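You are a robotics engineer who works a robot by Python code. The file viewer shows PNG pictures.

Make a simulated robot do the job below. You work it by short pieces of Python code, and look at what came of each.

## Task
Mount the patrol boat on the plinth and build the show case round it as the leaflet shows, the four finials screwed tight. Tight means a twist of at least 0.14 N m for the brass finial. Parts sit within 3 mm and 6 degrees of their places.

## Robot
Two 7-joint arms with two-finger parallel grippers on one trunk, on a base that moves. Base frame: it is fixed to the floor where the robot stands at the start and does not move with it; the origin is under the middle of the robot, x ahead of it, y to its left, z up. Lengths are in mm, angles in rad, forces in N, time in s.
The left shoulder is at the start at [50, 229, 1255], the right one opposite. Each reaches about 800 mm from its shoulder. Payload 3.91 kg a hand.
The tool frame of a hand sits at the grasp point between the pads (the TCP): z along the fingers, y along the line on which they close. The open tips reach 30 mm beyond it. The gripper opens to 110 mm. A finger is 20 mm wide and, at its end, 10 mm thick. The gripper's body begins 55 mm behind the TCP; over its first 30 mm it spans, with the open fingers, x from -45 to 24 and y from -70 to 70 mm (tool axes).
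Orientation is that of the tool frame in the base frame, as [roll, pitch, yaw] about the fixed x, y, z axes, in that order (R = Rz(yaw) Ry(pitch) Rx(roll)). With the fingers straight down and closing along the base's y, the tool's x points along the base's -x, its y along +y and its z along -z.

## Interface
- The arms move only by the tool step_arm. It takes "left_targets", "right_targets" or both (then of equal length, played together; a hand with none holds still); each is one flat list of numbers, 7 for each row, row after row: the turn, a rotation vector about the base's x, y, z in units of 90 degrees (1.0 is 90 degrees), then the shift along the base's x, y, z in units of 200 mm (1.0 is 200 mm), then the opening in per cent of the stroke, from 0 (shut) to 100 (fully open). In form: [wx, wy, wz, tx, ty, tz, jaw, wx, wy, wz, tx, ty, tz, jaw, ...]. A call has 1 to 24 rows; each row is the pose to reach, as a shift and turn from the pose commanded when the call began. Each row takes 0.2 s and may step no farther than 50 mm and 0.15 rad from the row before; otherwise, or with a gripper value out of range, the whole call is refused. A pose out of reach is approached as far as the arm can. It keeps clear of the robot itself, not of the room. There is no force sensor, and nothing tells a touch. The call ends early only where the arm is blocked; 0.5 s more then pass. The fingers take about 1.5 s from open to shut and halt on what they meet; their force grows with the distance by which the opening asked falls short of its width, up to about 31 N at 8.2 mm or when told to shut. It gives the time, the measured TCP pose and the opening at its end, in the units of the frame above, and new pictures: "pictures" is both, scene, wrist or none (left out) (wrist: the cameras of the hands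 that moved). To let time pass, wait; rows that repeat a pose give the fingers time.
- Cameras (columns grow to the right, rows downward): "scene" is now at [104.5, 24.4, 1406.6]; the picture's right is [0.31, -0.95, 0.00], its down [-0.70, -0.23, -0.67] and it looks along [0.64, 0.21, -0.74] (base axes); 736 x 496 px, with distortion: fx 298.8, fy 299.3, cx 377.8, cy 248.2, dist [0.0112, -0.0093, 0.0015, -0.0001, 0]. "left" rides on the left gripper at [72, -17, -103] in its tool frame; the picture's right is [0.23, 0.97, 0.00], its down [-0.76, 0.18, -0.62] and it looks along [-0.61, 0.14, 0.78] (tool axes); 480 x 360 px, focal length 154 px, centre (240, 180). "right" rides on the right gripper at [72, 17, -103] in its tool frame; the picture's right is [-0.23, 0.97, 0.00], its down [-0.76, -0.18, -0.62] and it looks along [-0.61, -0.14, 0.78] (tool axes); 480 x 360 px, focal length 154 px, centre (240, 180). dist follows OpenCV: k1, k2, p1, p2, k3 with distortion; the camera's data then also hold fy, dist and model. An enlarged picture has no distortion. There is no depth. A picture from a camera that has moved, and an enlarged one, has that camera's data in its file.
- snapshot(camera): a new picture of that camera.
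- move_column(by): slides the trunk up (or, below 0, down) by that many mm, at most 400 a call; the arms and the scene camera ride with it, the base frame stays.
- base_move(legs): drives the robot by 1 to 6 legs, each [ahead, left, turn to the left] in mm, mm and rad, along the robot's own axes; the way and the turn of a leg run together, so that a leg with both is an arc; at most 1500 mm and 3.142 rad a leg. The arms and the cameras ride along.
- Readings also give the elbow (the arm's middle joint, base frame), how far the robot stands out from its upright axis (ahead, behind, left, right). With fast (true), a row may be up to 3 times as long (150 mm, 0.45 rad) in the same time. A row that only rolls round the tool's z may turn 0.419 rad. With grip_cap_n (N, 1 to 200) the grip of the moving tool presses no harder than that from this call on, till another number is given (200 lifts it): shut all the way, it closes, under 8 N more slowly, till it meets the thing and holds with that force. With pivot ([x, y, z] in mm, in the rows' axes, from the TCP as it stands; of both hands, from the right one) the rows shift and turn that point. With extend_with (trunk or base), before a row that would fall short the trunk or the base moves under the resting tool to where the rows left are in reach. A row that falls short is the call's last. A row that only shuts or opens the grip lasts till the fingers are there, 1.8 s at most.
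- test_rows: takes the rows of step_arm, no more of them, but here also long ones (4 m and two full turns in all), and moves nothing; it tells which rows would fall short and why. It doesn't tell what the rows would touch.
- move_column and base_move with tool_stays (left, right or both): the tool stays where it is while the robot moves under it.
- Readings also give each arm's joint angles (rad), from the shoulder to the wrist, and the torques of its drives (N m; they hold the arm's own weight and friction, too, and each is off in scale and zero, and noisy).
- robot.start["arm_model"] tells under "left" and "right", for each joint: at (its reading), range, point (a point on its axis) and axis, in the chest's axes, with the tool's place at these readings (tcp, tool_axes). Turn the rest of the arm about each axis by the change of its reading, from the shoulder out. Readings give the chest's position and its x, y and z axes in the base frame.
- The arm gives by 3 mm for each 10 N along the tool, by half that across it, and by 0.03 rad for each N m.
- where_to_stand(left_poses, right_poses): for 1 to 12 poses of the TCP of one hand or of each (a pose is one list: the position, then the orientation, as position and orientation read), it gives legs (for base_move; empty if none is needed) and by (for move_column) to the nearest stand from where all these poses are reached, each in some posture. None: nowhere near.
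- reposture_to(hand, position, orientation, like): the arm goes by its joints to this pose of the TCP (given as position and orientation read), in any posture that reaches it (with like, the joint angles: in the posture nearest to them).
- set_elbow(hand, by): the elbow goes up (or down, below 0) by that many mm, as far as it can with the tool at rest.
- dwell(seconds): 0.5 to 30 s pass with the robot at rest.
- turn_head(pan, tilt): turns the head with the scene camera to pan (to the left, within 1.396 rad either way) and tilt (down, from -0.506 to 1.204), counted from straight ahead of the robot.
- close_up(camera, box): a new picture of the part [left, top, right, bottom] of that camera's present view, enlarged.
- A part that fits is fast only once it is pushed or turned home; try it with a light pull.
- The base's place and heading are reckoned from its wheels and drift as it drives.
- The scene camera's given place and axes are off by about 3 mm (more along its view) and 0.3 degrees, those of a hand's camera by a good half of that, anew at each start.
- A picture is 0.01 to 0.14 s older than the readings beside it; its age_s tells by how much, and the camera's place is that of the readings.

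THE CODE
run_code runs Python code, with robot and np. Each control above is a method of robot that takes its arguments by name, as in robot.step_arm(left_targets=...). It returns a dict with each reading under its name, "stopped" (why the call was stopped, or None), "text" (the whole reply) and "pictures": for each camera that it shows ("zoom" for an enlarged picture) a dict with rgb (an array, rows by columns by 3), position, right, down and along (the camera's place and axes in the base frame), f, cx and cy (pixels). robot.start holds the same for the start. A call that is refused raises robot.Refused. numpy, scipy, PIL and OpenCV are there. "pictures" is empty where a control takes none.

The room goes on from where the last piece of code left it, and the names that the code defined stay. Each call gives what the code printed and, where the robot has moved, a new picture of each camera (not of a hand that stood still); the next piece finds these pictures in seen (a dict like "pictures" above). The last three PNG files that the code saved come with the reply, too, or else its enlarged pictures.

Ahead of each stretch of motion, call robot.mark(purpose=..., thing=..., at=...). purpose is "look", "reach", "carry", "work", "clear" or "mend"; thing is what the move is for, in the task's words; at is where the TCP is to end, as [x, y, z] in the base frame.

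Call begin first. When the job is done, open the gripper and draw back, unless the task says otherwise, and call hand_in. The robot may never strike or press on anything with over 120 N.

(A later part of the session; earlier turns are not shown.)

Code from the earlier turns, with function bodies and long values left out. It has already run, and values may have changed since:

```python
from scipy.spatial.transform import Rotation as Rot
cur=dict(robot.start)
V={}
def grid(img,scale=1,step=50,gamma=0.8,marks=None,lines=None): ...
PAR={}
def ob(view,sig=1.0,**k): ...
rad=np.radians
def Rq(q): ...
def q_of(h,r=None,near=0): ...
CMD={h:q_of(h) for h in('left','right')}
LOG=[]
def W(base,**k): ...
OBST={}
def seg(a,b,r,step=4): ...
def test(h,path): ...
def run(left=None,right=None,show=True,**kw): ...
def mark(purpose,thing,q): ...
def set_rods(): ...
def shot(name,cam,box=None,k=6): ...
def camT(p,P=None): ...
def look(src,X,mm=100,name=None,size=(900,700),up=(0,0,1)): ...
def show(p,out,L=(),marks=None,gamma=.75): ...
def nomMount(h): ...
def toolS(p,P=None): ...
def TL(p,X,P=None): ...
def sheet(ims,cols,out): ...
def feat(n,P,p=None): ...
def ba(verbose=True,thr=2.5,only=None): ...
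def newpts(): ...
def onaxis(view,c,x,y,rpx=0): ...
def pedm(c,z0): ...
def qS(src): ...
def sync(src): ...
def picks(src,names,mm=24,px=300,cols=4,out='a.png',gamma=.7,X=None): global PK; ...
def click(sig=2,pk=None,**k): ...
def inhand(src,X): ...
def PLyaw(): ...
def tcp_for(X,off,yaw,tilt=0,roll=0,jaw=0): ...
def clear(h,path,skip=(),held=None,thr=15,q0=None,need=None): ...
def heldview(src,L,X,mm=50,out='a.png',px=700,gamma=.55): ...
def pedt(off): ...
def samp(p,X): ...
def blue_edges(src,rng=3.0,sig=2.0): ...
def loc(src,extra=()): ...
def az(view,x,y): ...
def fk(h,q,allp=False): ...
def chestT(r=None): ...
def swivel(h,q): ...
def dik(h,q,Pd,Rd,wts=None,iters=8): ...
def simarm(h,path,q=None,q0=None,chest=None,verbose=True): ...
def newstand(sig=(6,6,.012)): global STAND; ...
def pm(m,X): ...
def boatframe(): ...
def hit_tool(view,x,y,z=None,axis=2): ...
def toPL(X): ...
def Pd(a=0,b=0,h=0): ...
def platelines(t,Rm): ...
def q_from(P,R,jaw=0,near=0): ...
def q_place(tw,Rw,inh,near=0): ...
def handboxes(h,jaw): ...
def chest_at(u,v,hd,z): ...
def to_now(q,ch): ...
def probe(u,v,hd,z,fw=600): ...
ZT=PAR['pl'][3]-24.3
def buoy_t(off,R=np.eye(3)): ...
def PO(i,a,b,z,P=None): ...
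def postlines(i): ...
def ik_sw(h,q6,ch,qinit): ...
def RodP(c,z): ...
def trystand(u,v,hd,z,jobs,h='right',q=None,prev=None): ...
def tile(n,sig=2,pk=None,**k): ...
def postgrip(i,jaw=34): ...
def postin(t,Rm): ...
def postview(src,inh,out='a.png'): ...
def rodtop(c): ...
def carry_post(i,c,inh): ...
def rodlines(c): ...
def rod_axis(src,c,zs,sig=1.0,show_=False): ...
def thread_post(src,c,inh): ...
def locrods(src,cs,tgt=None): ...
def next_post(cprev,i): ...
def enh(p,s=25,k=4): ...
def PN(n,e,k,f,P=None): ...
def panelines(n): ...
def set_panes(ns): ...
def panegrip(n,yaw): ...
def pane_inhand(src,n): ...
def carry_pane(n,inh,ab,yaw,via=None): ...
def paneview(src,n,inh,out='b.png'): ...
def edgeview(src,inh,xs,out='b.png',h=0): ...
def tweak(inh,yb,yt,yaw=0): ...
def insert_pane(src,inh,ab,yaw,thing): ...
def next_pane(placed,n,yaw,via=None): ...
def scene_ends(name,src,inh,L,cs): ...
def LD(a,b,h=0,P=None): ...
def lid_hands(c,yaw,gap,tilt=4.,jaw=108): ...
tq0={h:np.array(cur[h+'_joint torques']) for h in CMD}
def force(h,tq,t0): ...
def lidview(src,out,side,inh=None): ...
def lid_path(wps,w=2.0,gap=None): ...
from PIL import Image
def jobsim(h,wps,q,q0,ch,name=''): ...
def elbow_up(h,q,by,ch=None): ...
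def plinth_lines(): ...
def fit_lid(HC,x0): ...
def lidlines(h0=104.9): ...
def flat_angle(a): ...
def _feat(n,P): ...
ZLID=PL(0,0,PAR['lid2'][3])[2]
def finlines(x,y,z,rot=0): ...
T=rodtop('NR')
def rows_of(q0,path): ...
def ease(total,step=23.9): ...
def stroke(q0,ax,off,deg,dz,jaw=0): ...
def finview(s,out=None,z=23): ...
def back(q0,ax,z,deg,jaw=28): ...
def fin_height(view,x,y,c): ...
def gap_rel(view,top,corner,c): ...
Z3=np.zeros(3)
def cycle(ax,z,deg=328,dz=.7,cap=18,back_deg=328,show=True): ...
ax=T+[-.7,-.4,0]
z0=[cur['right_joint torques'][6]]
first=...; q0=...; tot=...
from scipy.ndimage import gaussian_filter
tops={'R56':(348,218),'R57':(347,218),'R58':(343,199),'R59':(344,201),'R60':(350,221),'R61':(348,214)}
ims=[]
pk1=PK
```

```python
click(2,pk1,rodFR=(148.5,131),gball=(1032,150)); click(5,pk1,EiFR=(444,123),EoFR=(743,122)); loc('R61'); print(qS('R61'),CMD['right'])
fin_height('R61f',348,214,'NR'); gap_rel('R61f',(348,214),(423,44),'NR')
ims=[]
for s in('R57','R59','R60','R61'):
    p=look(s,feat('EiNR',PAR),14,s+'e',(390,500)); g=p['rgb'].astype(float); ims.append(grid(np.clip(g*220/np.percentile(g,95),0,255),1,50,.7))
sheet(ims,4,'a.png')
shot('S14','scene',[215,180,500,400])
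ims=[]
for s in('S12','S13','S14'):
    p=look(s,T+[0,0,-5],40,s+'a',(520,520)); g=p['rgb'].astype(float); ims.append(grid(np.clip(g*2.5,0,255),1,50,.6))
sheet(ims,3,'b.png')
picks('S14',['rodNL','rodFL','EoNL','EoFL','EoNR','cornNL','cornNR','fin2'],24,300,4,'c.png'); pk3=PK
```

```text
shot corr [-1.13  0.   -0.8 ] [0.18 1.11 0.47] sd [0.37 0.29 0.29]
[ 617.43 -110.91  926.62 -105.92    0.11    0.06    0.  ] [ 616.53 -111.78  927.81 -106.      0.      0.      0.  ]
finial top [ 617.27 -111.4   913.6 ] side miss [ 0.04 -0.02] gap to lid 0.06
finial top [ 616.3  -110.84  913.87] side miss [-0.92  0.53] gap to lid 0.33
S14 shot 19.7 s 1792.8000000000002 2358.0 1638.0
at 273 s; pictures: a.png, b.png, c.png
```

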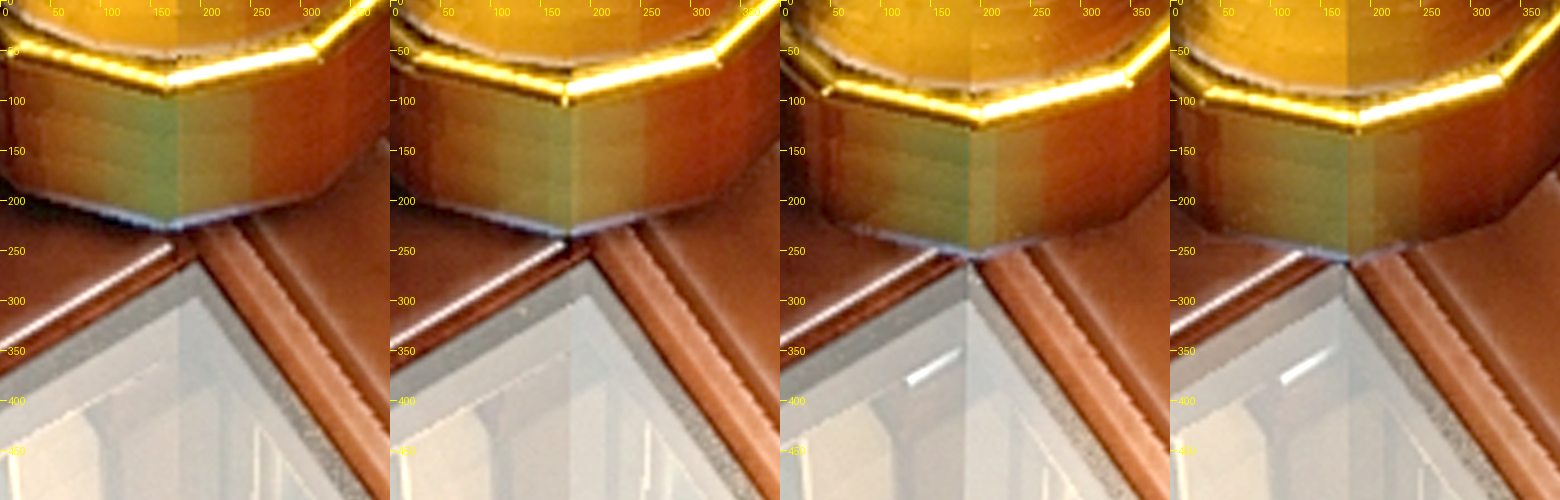

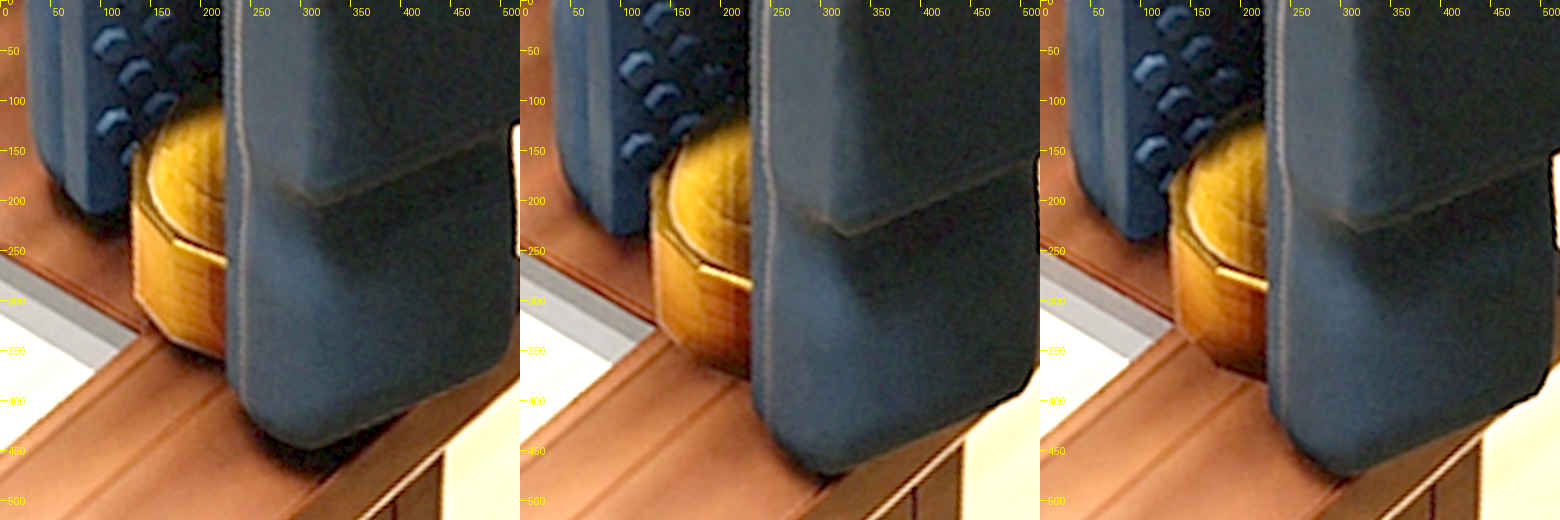

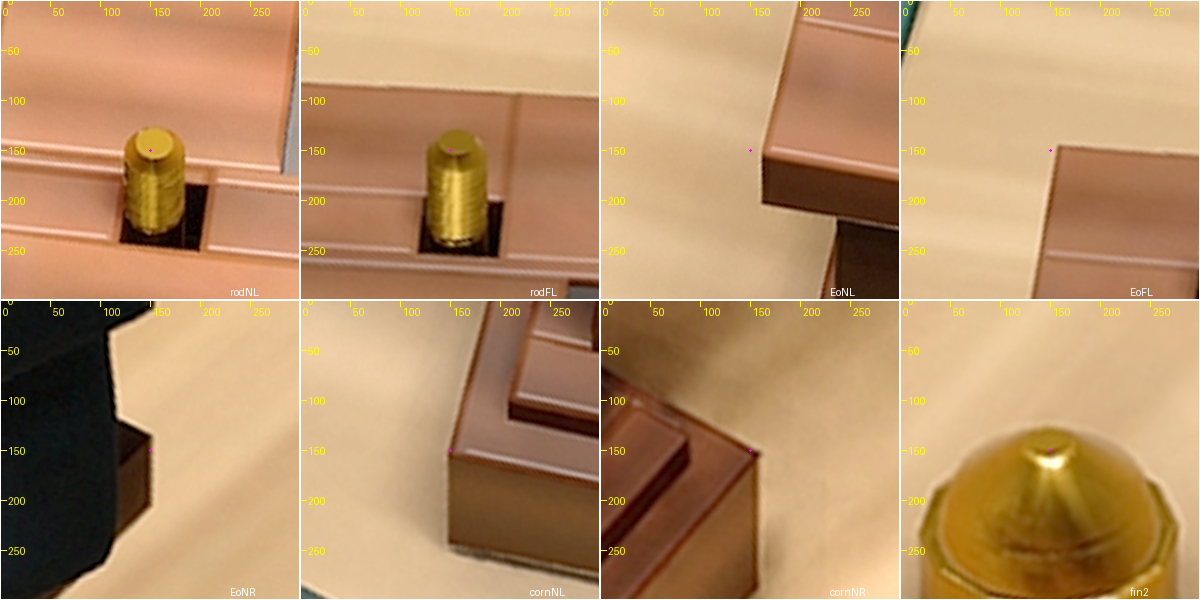

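```python
q0=CMD['right'].copy()
r=run(right=[q0,W(q0,yaw=q0[3]-8)],grip_cap_n=200)
print(cur['right_width'])
shot('R62','right',[160,120,320,240]); 
sheet([finview('R61'),finview('R62')],2,'a.png')
```

```text
right t 274.1 at [ 616.27 -112.21  927.5  -113.76    0.11    0.26   19.3 ] err [-0.26 -0.43 -0.31  0.24  0.11  0.26] 
   q [1.876, 1.283, -1.752, 2.276, 1.703, -1.602, 2.971] tq [10.17, -0.67, 5.28, -1.13, -0.39, -0.08, -0.09] elbow [ 433.86 -349.09 1108.3 ] chest z 1077.0
19.3
R62 shot 3.6 s 921.1 1440.0 1080.0
at 274 s; pictures: scene, right, a.png
```

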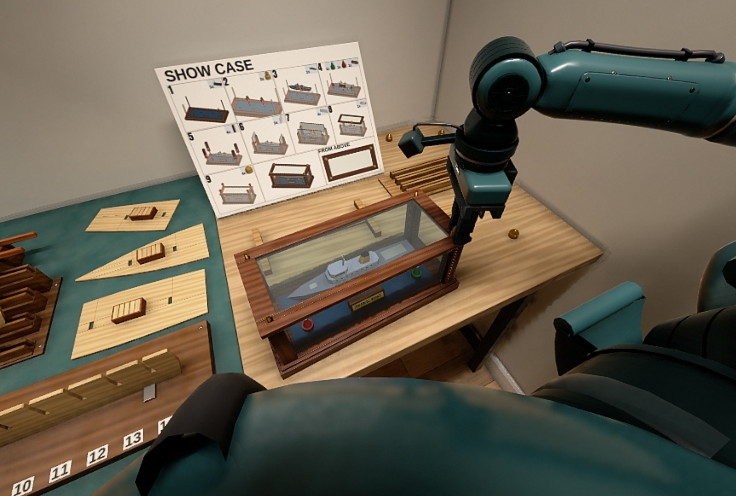

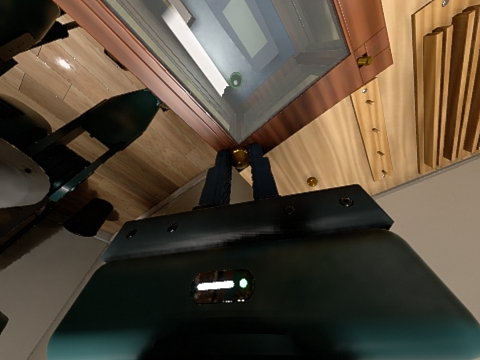

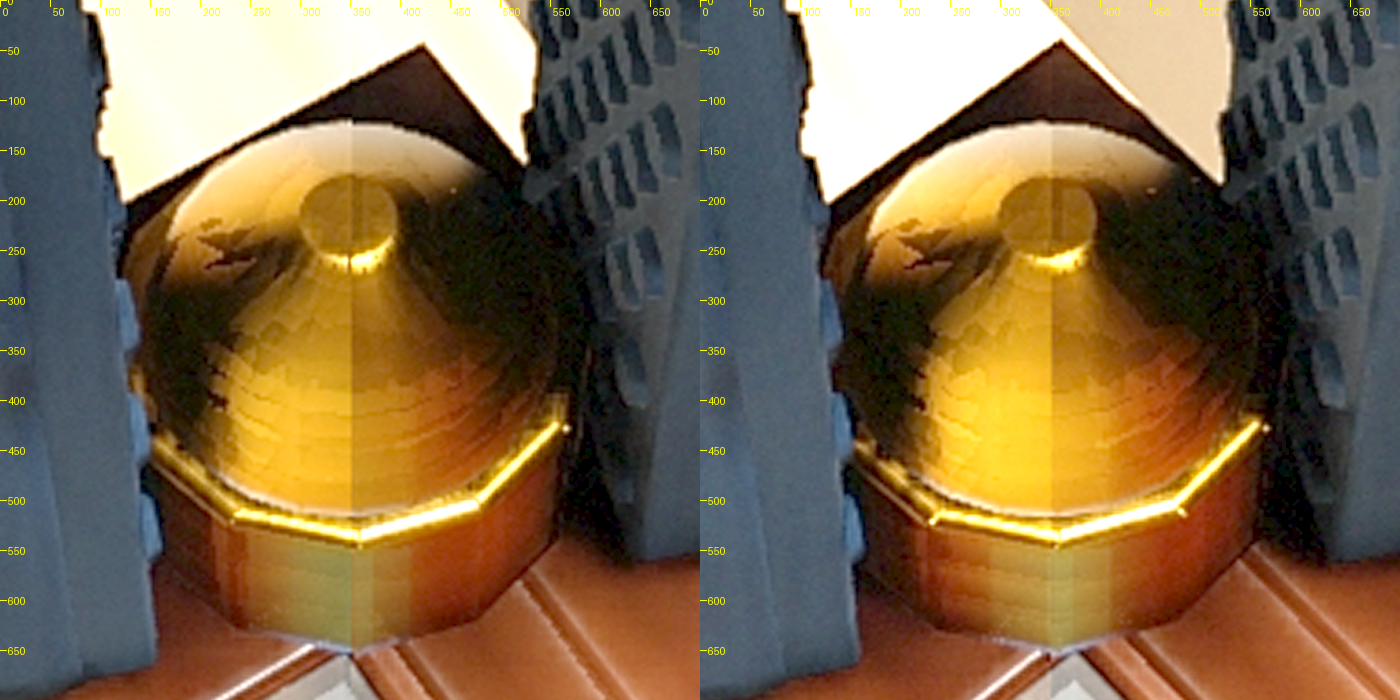

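```python
ax=T+[-.5,-.5,0]
r=run(right=back(CMD['right'],ax,928.3,123),show=False); print('free',cur['right_joint torques'][6],cur['right_joint angles'][6])
q0=W(CMD['right'],jaw=0); tot=0; first=True
while tot<120:
    d=20; rows=np.array(([q0] if first else [])+[W(q0,yaw=q0[3]-d)])
    r=run(right=rows,show=False); first=False; tot+=d; q0=CMD['right'].copy()
    print(tot,'t',cur['time_s'],'err',(q_of('right',near=CMD['right'][3])-CMD['right'])[:6].round(1),'w',cur['right_width'],'q7',cur['right_joint angles'][6],'tq7',cur['right_joint torques'][6],r['stopped'])
    if r['stopped'] or cur['right_joint torques'][6]+.2>.24: break
shot('R63','right',[160,120,320,240]); finview('R63','a.png')
```

```text
free -0.19 0.826
20 t 277.8 err [ 1.3 -0.1 -0.8 -0.1  0.3  0.7] w 19.5 q7 1.171 tq7 -0.07 None
40 t 278.3 err [ 1.2 -0.1 -0.8  0.1  0.3  0.6] w 19.5 q7 1.52 tq7 -0.06 None
60 t 278.9 err [ 1.1 -0.1 -0.8  0.2  0.2  0.6] w 19.5 q7 1.871 tq7 -0.03 None
80 t 279.6 err [ 1.5 -0.4 -0.9  0.4 -0.1  0.2] w 19.7 q7 2.215 tq7 -0.02 None
100 t 280.1 err [ 0.3 -0.  -0.3 -0.1  0.4  0.3] w 19.7 q7 2.574 tq7 -0.14 None
120 t 280.7 err [ 0.2  0.4 -0.3  0.3  0.5 -0. ] w 19.7 q7 2.916 tq7 -0.01 None
R63 shot 3.5 s 921.1 1440.0 1080.0
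at 281 s; pictures: scene, right, a.png
```

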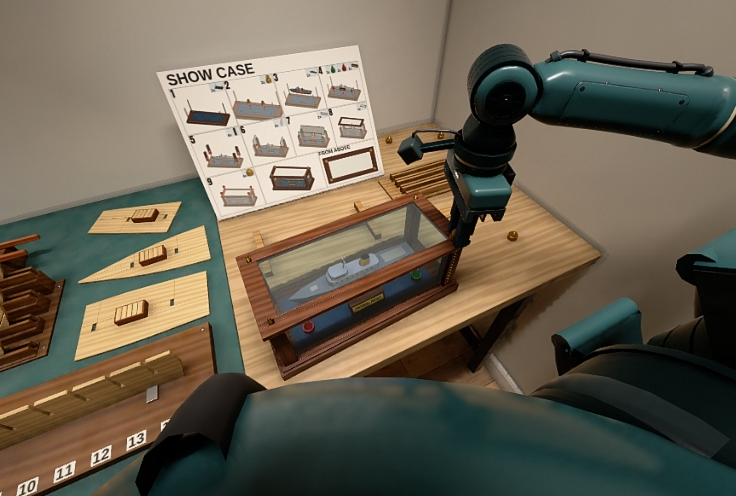

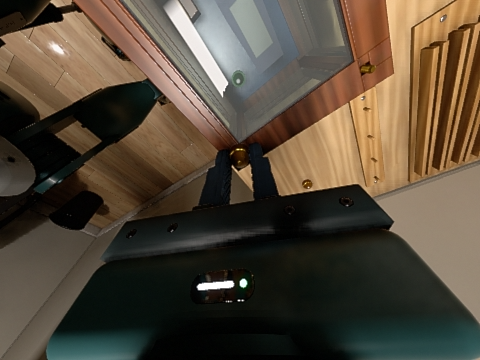

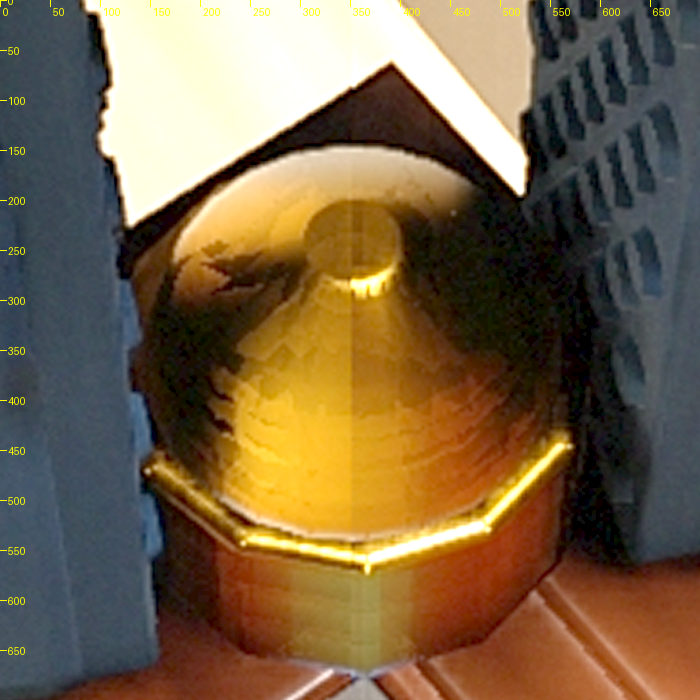

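```python
r=run(right=back(CMD['right'],ax,928.0,213),show=False); print('free',cur['right_joint torques'][6],cur['right_joint angles'][6])
shot('R64','right',[160,120,320,240])
q0=W(CMD['right'],jaw=0); tot=0; first=True
while tot<200:
    d=23; rows=np.array(([q0] if first else [])+[W(q0,yaw=q0[3]-d)])
    r=run(right=rows,show=False); first=False; tot+=d; q0=CMD['right'].copy()
    print(tot,'t',cur['time_s'],'err',(q_of('right',near=CMD['right'][3])-CMD['right'])[:6].round(1),'w',cur['right_width'],'q7',cur['right_joint angles'][6],'tq7',cur['right_joint torques'][6],r['stopped'])
    if r['stopped'] or cur['right_joint torques'][6]+.19>.27 or tot>=92: break
shot('R65','right',[160,120,320,240]); sheet([finview('R64'),finview('R65')],2,'a.png')
```

```text
free -0.17 -0.798
R64 shot 2.8 s 921.1 1440.0 1080.0
23 t 284.7 err [ 0.9  0.3  0.3 -0.   0.1  0.4] w 19.8 q7 -0.394 tq7 -0.04 None
46 t 285.4 err [0.8 0.3 0.3 0.2 0.1 0.2] w 19.5 q7 0.002 tq7 -0.01 None
69 t 286.0 err [ 0.4 -0.1  0.2 -0.4 -0.1  0. ] w 19.5 q7 0.412 tq7 -0.12 None
92 t 286.7 err [ 0.4  0.1  0.3 -0.1  0.1  0.1] w 19.7 q7 0.812 tq7 -0.09 None
R65 shot 3.6 s 921.1 1440.0 1080.0
at 287 s; pictures: scene, right, a.png
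```

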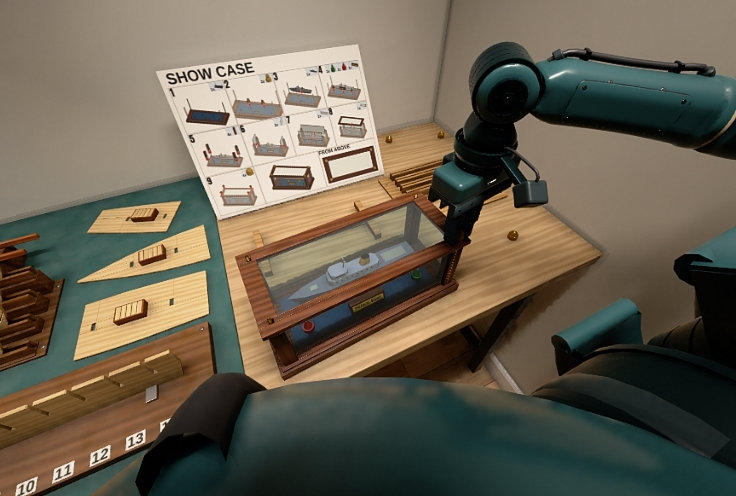

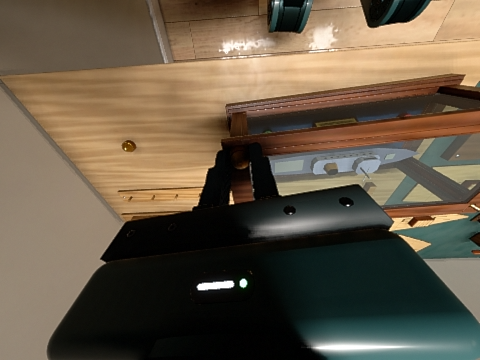

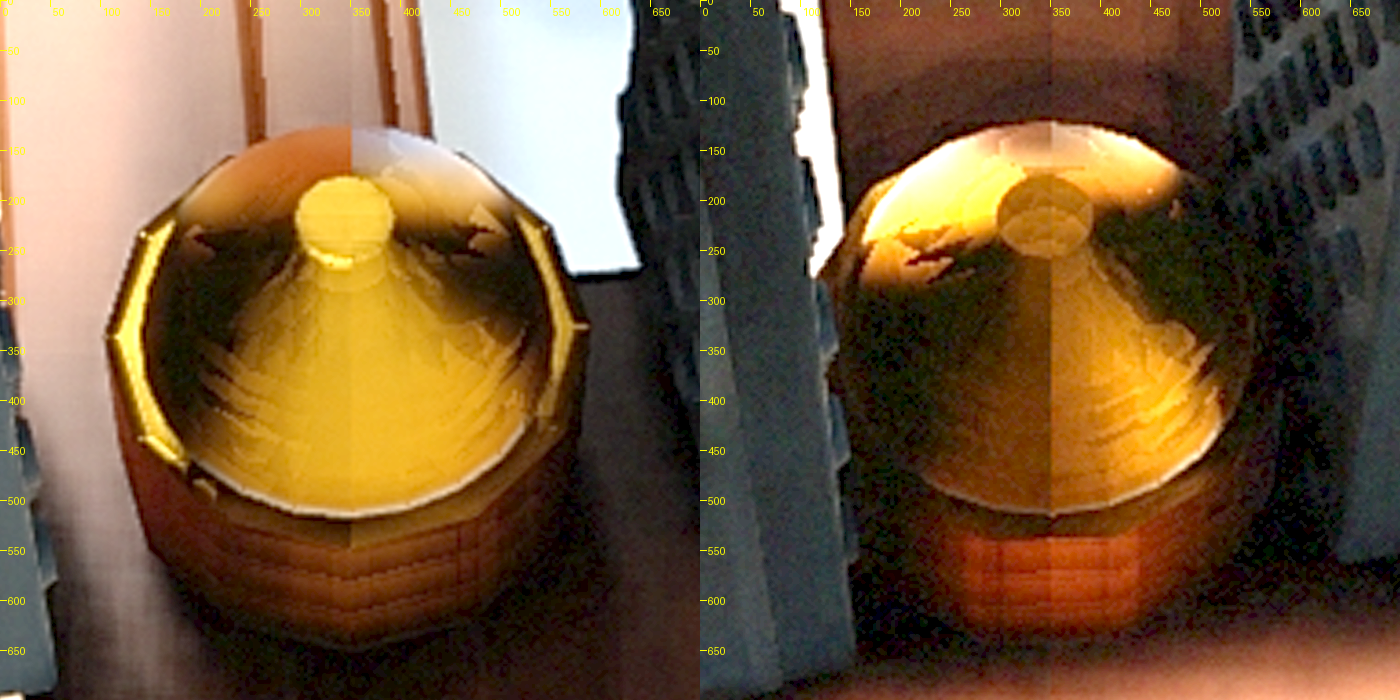

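```python
def finshot(name,n=5):
    p=shot(name,'right',[200,130,280,190]); acc=p['rgb'][780:1140,1200:1680].astype(float)
    for i in range(n-1): acc+=robot.close_up(camera='right',box=[200.,130.,280.,190.])['pictures']['zoom']['rgb']
    p['rgb'][780:1140,1200:1680]=np.clip(acc/n,0,255).round().astype(np.uint8); return p
def finview2(s):
    o,R=toolS(s); p=look(s,TL(s,[0,0,23]),30,s+'f',(700,700),up=-R[:,2]); g=p['rgb'].astype(float); g=np.clip(g*min(8,200/np.percentile(g[350:650,150:550],95)),0,255); return grid(g,1,50,.6)
finshot('R65b')
q0=CMD['right'].copy(); r=run(right=[W(q0,yaw=q0[3]-10)])
finshot('R66'); sheet([finview2('R65b'),finview2('R66')],2,'a.png')
```

```text
R65b shot 1.1 s 921.1 1440.0 1080.0
right t 287.2 at [ 617.15 -111.95  927.3     0.09    0.17    0.03   19.4 ] err [ 0.42 -0.08 -0.7   0.09  0.17  0.03] 
   q [1.749, 1.292, -1.628, 2.278, 1.681, -1.623, 0.983] tq [8.23, 0.37, 4.58, -0.88, 0.07, 0.04, -0.11] elbow [ 439.31 -351.59 1100.6 ] chest z 1080.9
R66 shot 1.0 s 921.1 1440.0 1080.0
at 287 s; pictures: scene, right, a.png
```

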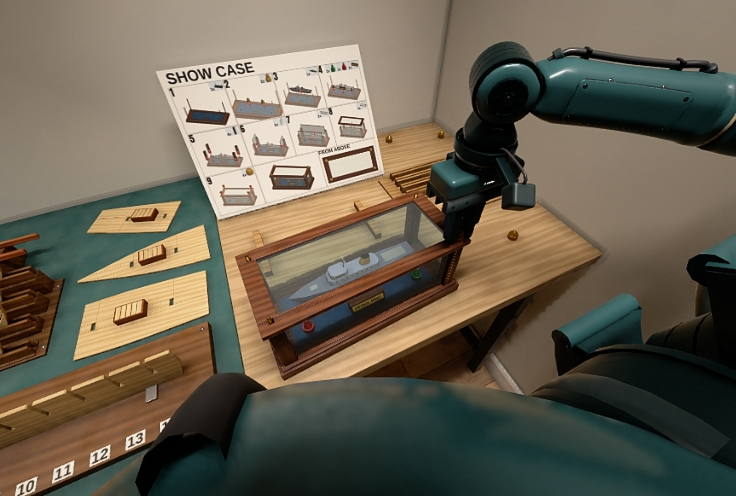

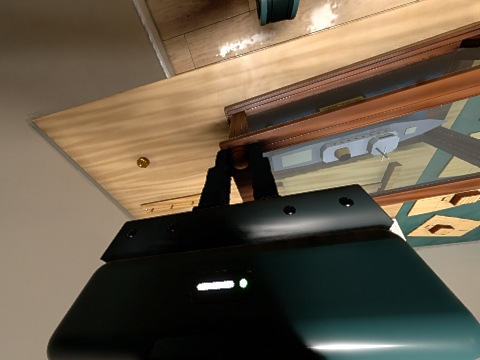

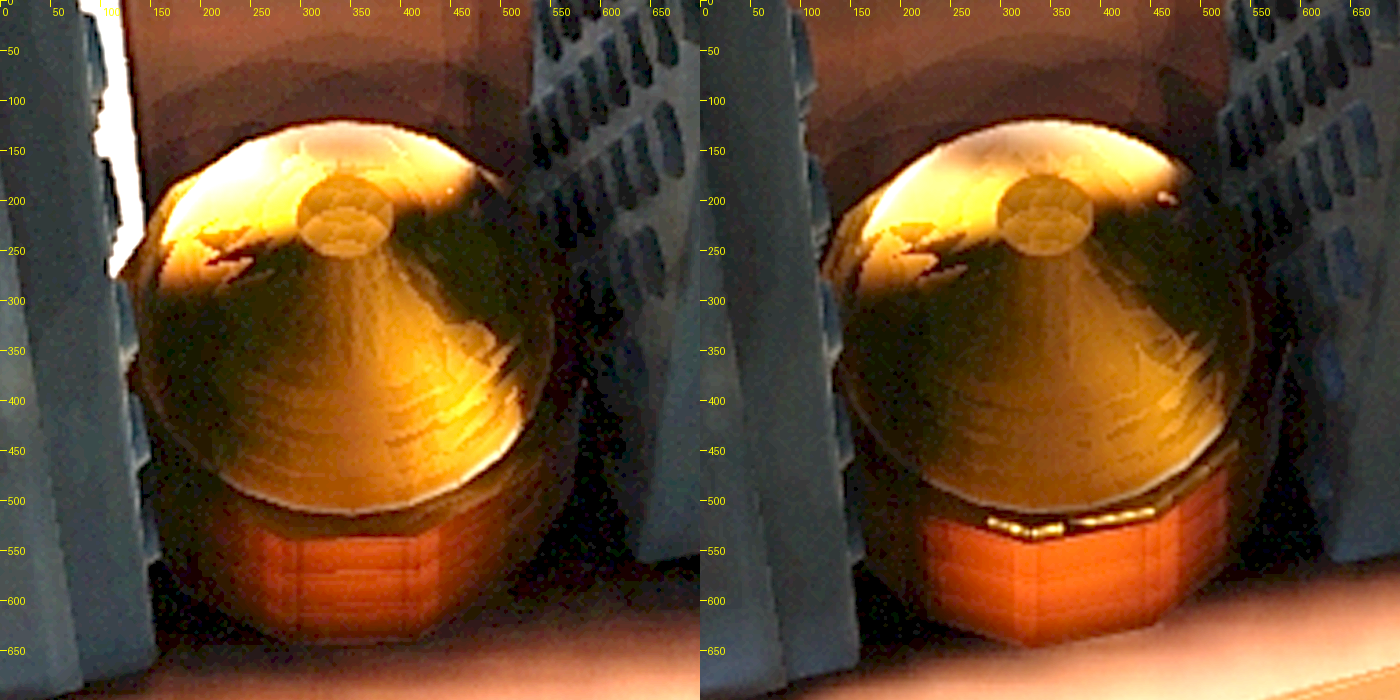

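```python
q0=CMD['right'].copy(); r=run(right=[W(q0,yaw=q0[3]-9)])
finshot('R67'); sheet([finview2('R66'),finview2('R67')],2,'a.png')
print([robot.snapshot(camera='right').get('right_joint torques') for i in range(2)])
z=[(l[5][6],round(l[2][3]-lp[2][3])) for lp,l in zip([l for l in LOG if l[0]=='right'][:-1],[l for l in LOG if l[0]=='right'][1:]) if l[1]<235 and abs(l[2][4])<1 and not 212<l[1]<223]
z=np.array(z); print(len(z),'all',z[:,0].mean(),z[:,0].std(),'after cw',z[z[:,1]<-5,0].mean(),(z[:,1]<-5).sum(),'after ccw',z[z[:,1]>5,0].mean(),(z[:,1]>5).sum())
```

```text
right t 287.8 at [ 617.34 -110.83  926.3    -8.67   -0.06    0.15   19.7 ] err [ 0.61  1.05 -1.7   0.33 -0.06  0.15] 
   q [1.742, 1.29, -1.621, 2.274, 1.681, -1.625, 1.133] tq [7.93, -0.05, 4.74, -1.59, -0.54, -0.13, -0.02] elbow [ 435.5  -349.84 1096.8 ] chest z 1081.0
R67 shot 1.0 s 921.1 1440.0 1080.0
[None, None]
62 all -0.20854838709677417 0.022778510967898496 after cw -0.21166666666666667 6 after ccw -0.192 10
at 288 s; pictures: scene, right, a.png
```

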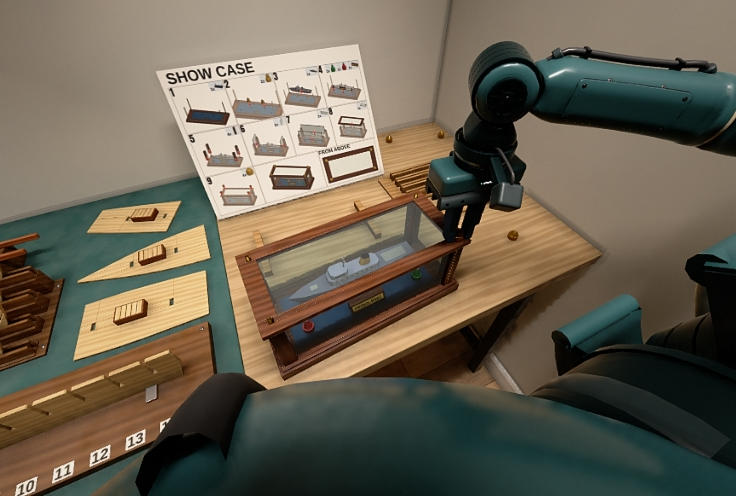

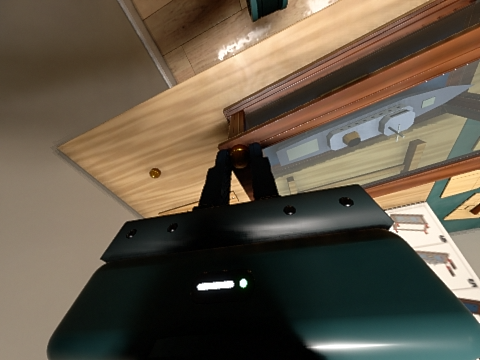

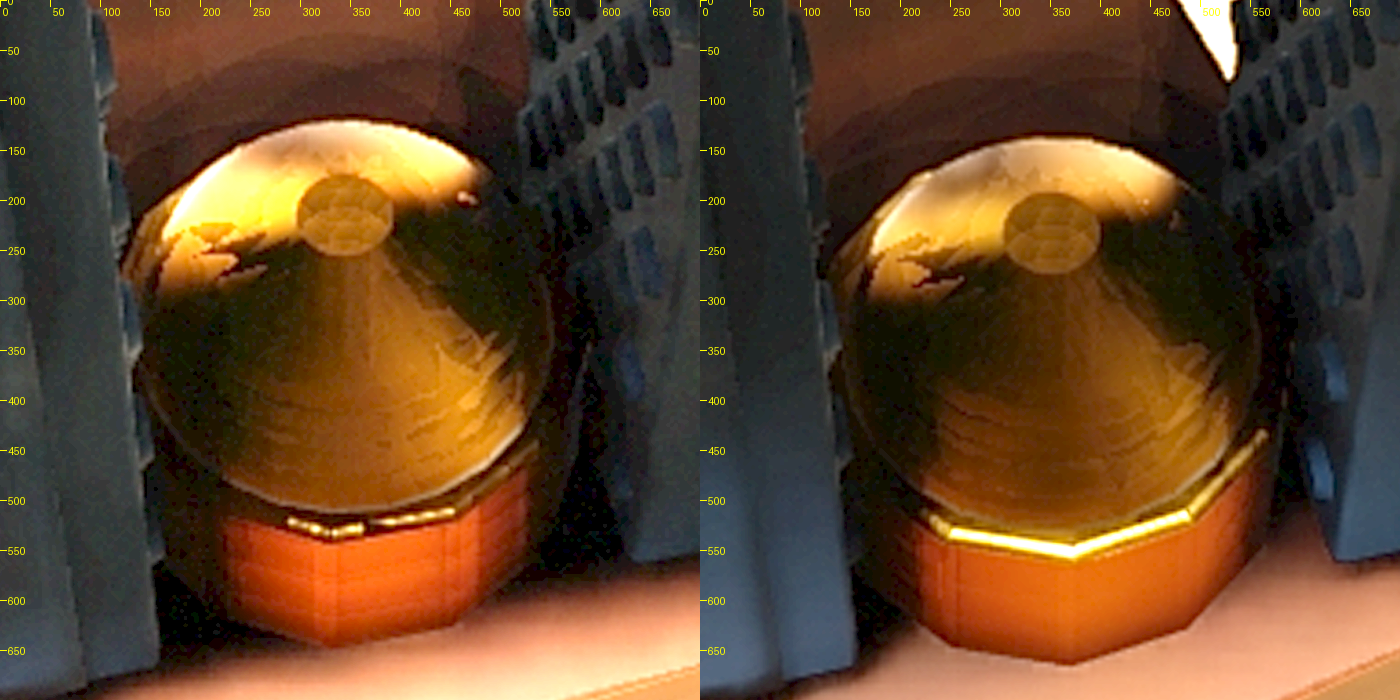

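```python
def plan(q0,wps,w=1.6,n=None,rate=.135):
    Q=[np.array(q0,float)];T=[0.]
    for x in wps:
        q,st=x if isinstance(x,tuple) else (x,44)
        a=Rot.from_matrix(Rq(q)@Rq(Q[-1]).T).magnitude(); a=max(a,rad(abs(q[3]-Q[-1][3])))
        t=max(np.linalg.norm(q[:3]-Q[-1][:3])/st,a/(rate*min(1,st/30)),abs(q[6]-Q[-1][6])/16,.05)
        Q.append(np.array(q,float));T.append(T[-1]+t)
    Q=np.array(Q);T=np.array(T); w=min(w,T[-1]); tot=T[-1]+w; N=n or int(np.ceil(tot-1e-6)); out=[]
    for i in range(1,N+1):
        ts=i*tot/N-np.linspace(0,w,41)
        out.append([np.interp(ts,T,Q[:,j]).mean() for j in range(7)])
    out=np.array(out); out[-1]=Q[-1]; return out
def finobs(X): return np.array([[X[0],X[1],X[2]+dz,r_] for dz,r_ in((5,10.5),(14,5))])
OBST['fin1']=finobs([*rodtop('NR')[:2],ZLID]); OBST.pop('rodNR',None)
F2=feat('fin2',PAR); g=np.array([F2[0]-.8,F2[1]+.2,ZT+32.6,168.1,0,0,34.]); q0=W(CMD['right'],jaw=32)
path=np.vstack([[q0],plan(q0,[(W(q0,dz=26,yaw=5),20),np.array([632,-195,955,60,0,0,34.]),np.array([F2[0],F2[1],870,155,0,0,34.]),(W(g,dz=25),34),(g,13)],1.5,rate=.33)])
print(len(path),np.abs(np.diff(path[:,3])).max()); clear('right',path,skip=('fin2',),need=1); simarm('right',path)
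mark('reach','finial',g)
try: r=run(right=path)
except robot.Refused as e: print('refused',e)
print(cur['stands out'])
shot('R68','right',[160,120,320,240]); finview('R68','a.png')
```

```text
16 17.93798838600314
clearance right 16 rows {('fin1', 'f1'): (-7.1, 0.25), ('fin1', 'f2'): (-5.9, 0.25), ('fin1', 'f1b'): (6.8, 0.25), ('fin1', 'f2b'): (7.2, 0.25), ('PNR', 'f1'): (9.9, 0.75), ('PNR', 'f2'): (9.9, 0.75), ('gR', 'f1'): (10.6, 0.25), ('gR', 'f2'): (11.4, 0.25), ('gN', 'f1'): (10.8, 1.0), ('gN', 'f2'): (14.5, 0.25), ('lid', 'f1'): (2.0, 1.0), ('lid', 'f2'): (2.0, 1.0)}
Traceback (most recent call last):
  File "code172", line 17, in <module>
    print(len(path),np.abs(np.diff(path[:,3])).max()); clear('right',path,skip=('fin2',),need=1); simarm('right',path)
                                                       ~~~~~^^^^^^^^^^^^^^^^^^^^^^^^^^^^^^^^^^^^
  File "code30", line 10, in clear
    if need is not None and m<need: raise RuntimeError('too near')
                                    ^^^^^^^^^^^^^^^^^^^^^^^^^^^^^^
RuntimeError: too near
at 288 s; pictures: none, as the robot has not moved
```

```python
clear('right',path[1:],skip=('fin2',),need=1,q0=q0); simarm('right',path)
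mark('reach','finial',g)
try: r=run(right=path)
except robot.Refused as e: print('refused',e)
print(cur['stands out'])
shot('R68','right',[160,120,320,240]); finview('R68','a.png')
```

```text
clearance right 15 rows {('fin1', 'f1'): (4.9, 0.25), ('fin1', 'f2'): (6.1, 0.25), ('PNR', 'f1'): (11.9, 0.25), ('PNR', 'f2'): (12.3, 0.25), ('gN', 'f1'): (12.3, 0.25), ('lid', 'f1'): (3.5, 0.25), ('lid', 'f2'): (3.5, 0.25)}
sim right end q [ 1.49  1.48 -1.8   1.7   1.52 -1.26 -2.71] swivel 102 elbow end [ 376.3  -365.55 1072.76] min v -367.0 min z 1073.0 miss 0.0
refused row 3 steps farther than a row can; nothing moved
[383.0, 295.0, 601.0, 583.0]
R68 shot 3.7 s 921.1 1440.0 1080.0
at 288 s; pictures: scene, a.png
```

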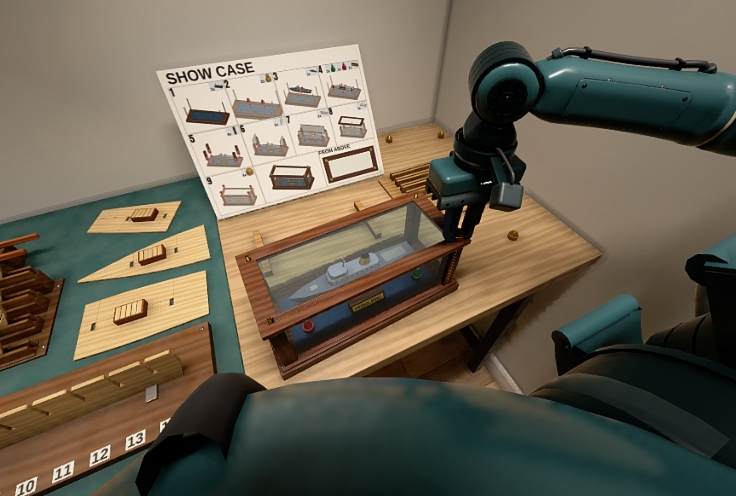

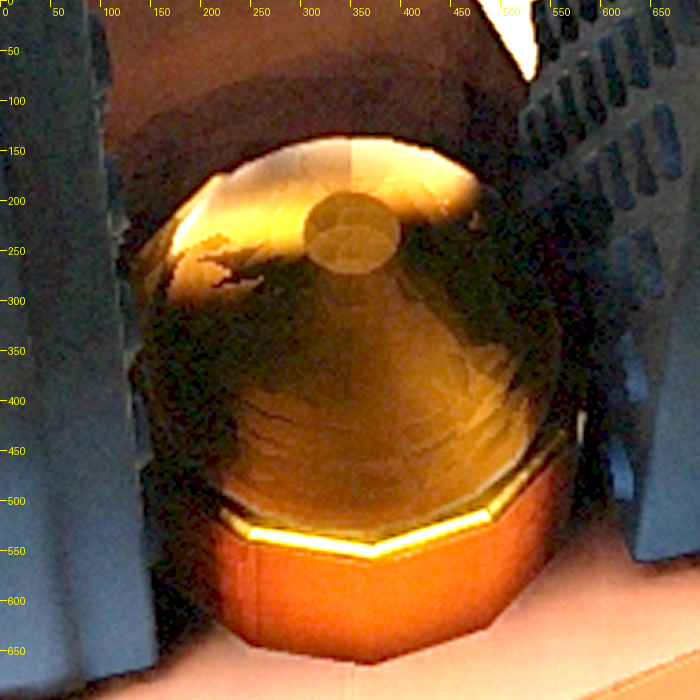

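```python
g=np.array([F2[0]-.8,F2[1]+.2,ZT+32.6,138.1,0,0,34.]); q0=W(CMD['right'],jaw=32)
path=np.vstack([[q0],plan(q0,[(W(q0,dz=28,yaw=3),30),np.array([632,-195,955,45,0,0,34.]),np.array([F2[0],F2[1],870,115,0,0,34.]),(W(g,dz=25,yaw=135),34),(g,13)],1.5,rate=.147)])
print(len(path),np.abs(np.diff(path[:,3])).max()); clear('right',path[1:],skip=('fin2',),need=1,q0=q0); simarm('right',path)
mark('reach','finial',g)
r=run(right=path)
print(cur['stands out'])
shot('R68','right',[160,120,320,240]); finview('R68','a.png')
```

```text
22 8.230037881629443
clearance right 21 rows {('fin1', 'f1'): (4.9, 0.25), ('fin1', 'f2'): (6.1, 0.25), ('PNR', 'f1'): (12.0, 0.25), ('PNR', 'f2'): (12.4, 0.25), ('gN', 'f1'): (12.3, 0.25), ('lid', 'f1'): (3.5, 0.25), ('lid', 'f2'): (3.5, 0.25)}
sim right end q [ 1.5   1.48 -1.81  1.7   1.52 -1.26 -2.19] swivel 102 elbow end [ 376.34 -365.55 1072.89] min v -367.0 min z 1073.0 miss 0.0
right t 292.9 at [ 659.71 -322.29  792.1   137.72    0.06    0.32   33.8 ] err [ 0.15  0.7   0.62 -0.38  0.06  0.32] 
   q [1.363, 1.48, -1.663, 1.689, 1.515, -1.281, -2.19] tq [7.84, 4.23, 5.12, 0.16, -0.29, 0.02, -0.18] elbow [ 375.73 -364.82 1069.  ] chest z 1081.0
[446.0, 295.0, 601.0, 589.0]
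R68 shot 2.6 s 921.1 1440.0 1080.0
at 293 s; pictures: scene, right, a.png
```

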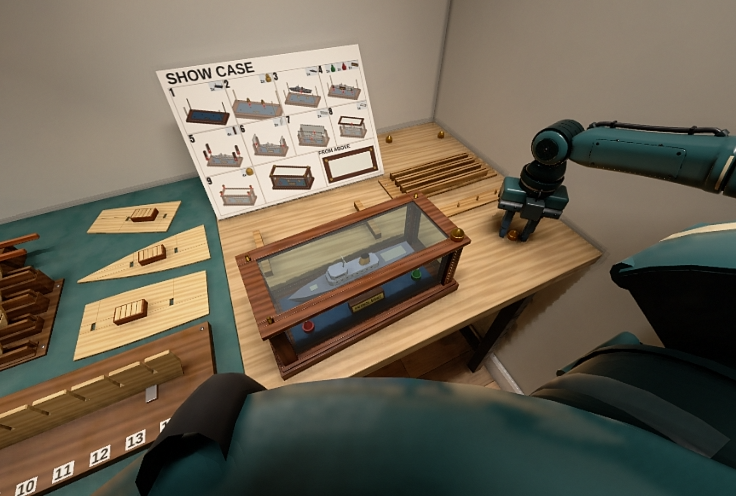

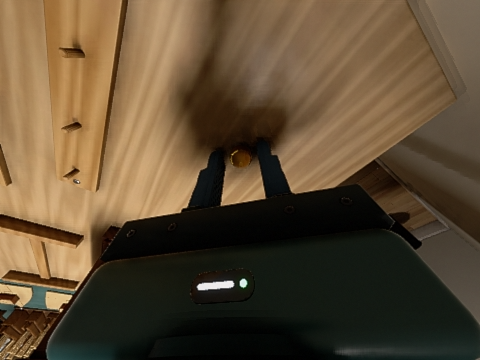

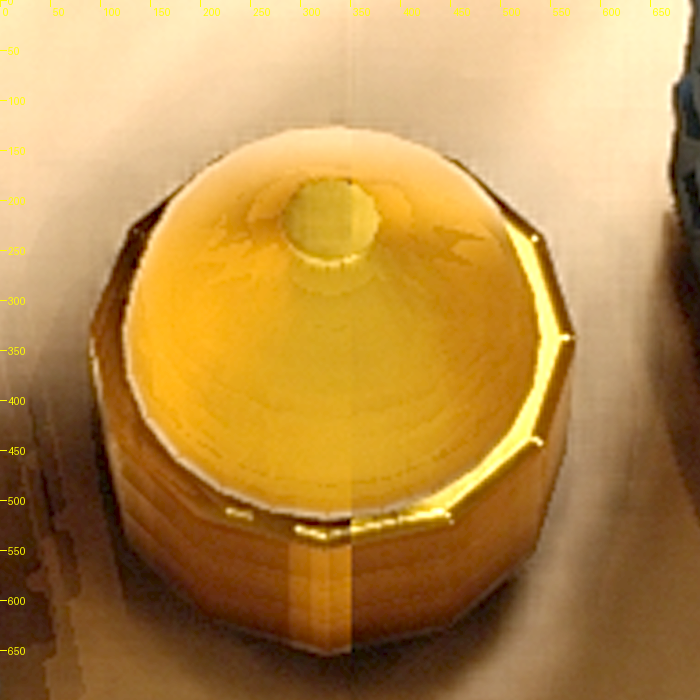

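```python
shot('R68','right',[0,0,480,240]); finview('R68'); ob('R68f',3,fin2=(330,219))
picks('R68',['scr1','scr2','cornNR','cornFR'],24,300,4,'a.png'); pk1=PK
shot('S15','scene',[340,100,620,420])
p=look('S15',[560,-480,0],600,'S15w',(900,700)); show(p,'b.png',[np.array([[u,v,0] for u in np.linspace(300,1000,20)]) for v in(-467,-517)],gamma=.55)
p=look('S15',[1110,-350,770],330,'S15f',(1300,600)); show(p,'c.png',gamma=.7)
```

```text
R68 shot 17.4 s 921.1 1440.0 1080.0
S15 shot 26.2 s 1792.8000000000002 2358.0 1638.0
at 293 s; pictures: a.png, b.png, c.png
```

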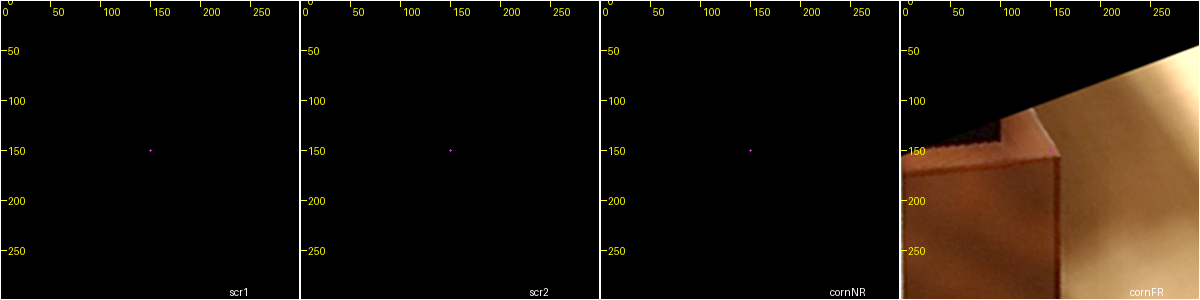

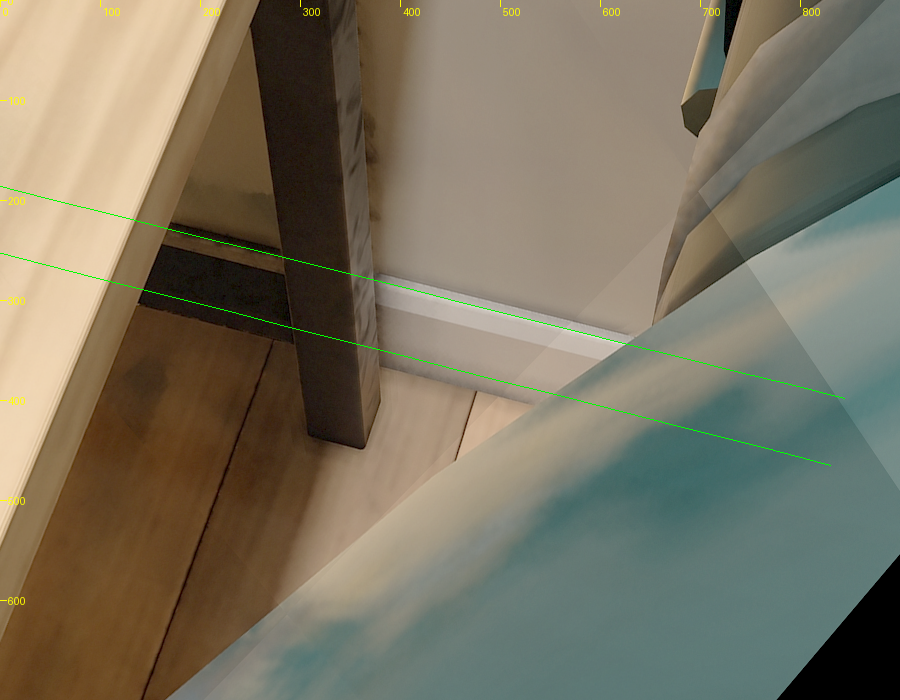

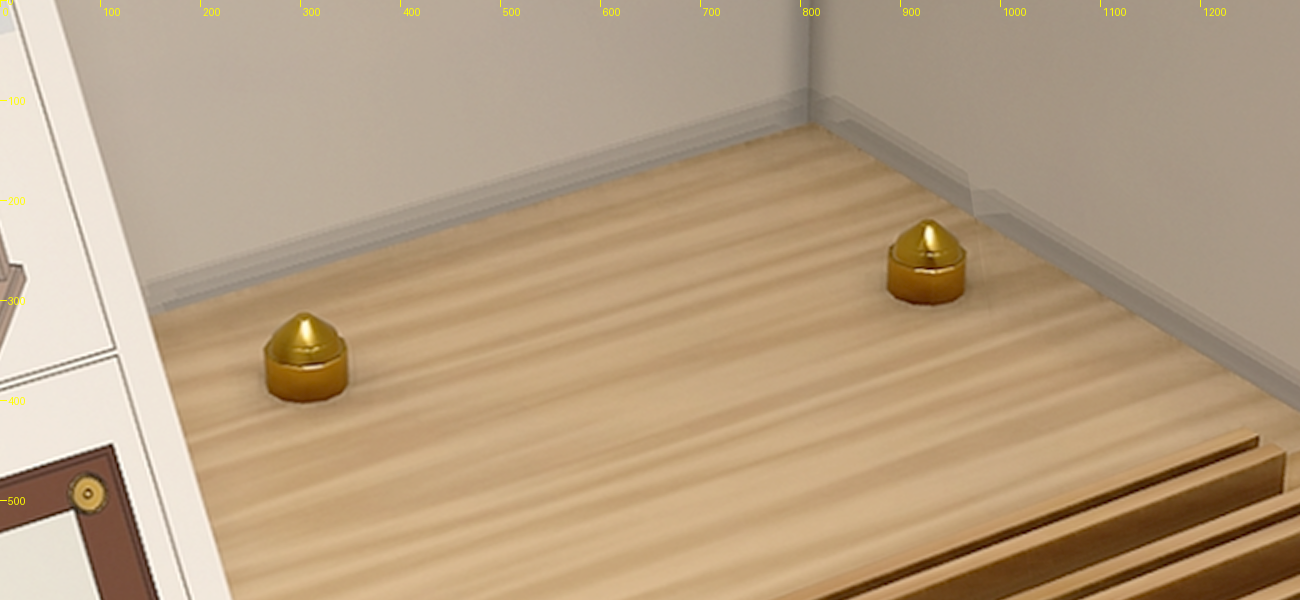

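```python
loc('R68'); sync('R68'); f2h=inhand('R68',F2); print('in hand',f2h)
g=CMD['right'].copy(); r=run(right=[W(g,jaw=0)]); 
T=rodtop('NL'); hov=np.array([T[0]+.5,T[1],T[2]+23+32,261,0,0,0.])
path=plan(CMD['right'],[(W(g,dz=20,jaw=0,yaw=141),30),np.array([655,-265,915,163,0,0,0.]),np.array([640,-165,975,185,0,0,0.]),np.array([606,120,972,247,0,0,0.]),(hov,30)],2.0,rate=.147)
clear('right',path,skip=('fin2',),held=([-10,-10,12],[10,10,33]),need=8); simarm('right',path); test('right',path)
mark('carry','finial',W(hov,dz=-29))
r=run(right=path)
shot('R69','right',[0,0,480,240])
picks('R69',['rodNL','EiNL','EoNL','rball','rodFL','EiFL','cornNL','cornFL'],24,300,4,'a.png'); pk1=PK
blue_edges('R69'); finview('R69','b.png')
```

```text
shot corr [-0.17 -0.34 -0.01] [-0.33  0.15  0.23] sd [0.41 0.33 0.61]
sync right seen [ 661.75 -323.63  792.22  138.09    0.      0.24   34.  ] minus cmd [ 2.19 -0.64  0.74 -0.01  0.    0.24]
in hand [-1.33  0.54 14.46]
right t 293.4 at [ 659.71 -322.29  791.9   137.72    0.06    0.32   19.4 ] err [-2.04  1.34 -0.32 -0.37  0.06  0.08] 
   q [1.363, 1.48, -1.663, 1.689, 1.513, -1.281, -2.19] tq [7.82, 4.15, 5.18, 0.29, -0.27, -0.02, -0.21] elbow [ 375.73 -364.82 1069.  ] chest z 1081.0
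clearance right 18 rows {}
sim right end q [ 1.67  0.25 -1.43  2.    1.72 -1.68 -2.8 ] swivel 89 elbow end [ 634.72 -116.14 1113.14] min v -367.0 min z 1070.0 miss 0.0
test: every row is in reach
right t 297.5 at [595.84 181.96 956.7  260.73   0.34   0.21  19.3 ] err [-2.25  1.89 -2.39 -0.27  0.34  0.21] 
   q [1.662, 0.239, -1.428, 2.0, 1.719, -1.689, -2.78] tq [12.85, 1.89, 5.15, -0.57, -0.29, 0.08, -0.17] elbow [ 637.11 -110.55 1112.5 ] chest z 1080.5
R69 shot 19.5 s 921.1 1440.0 1080.0
R69 blue edges {'F': 16}
at 297 s; pictures: scene, right, a.png, b.png
```

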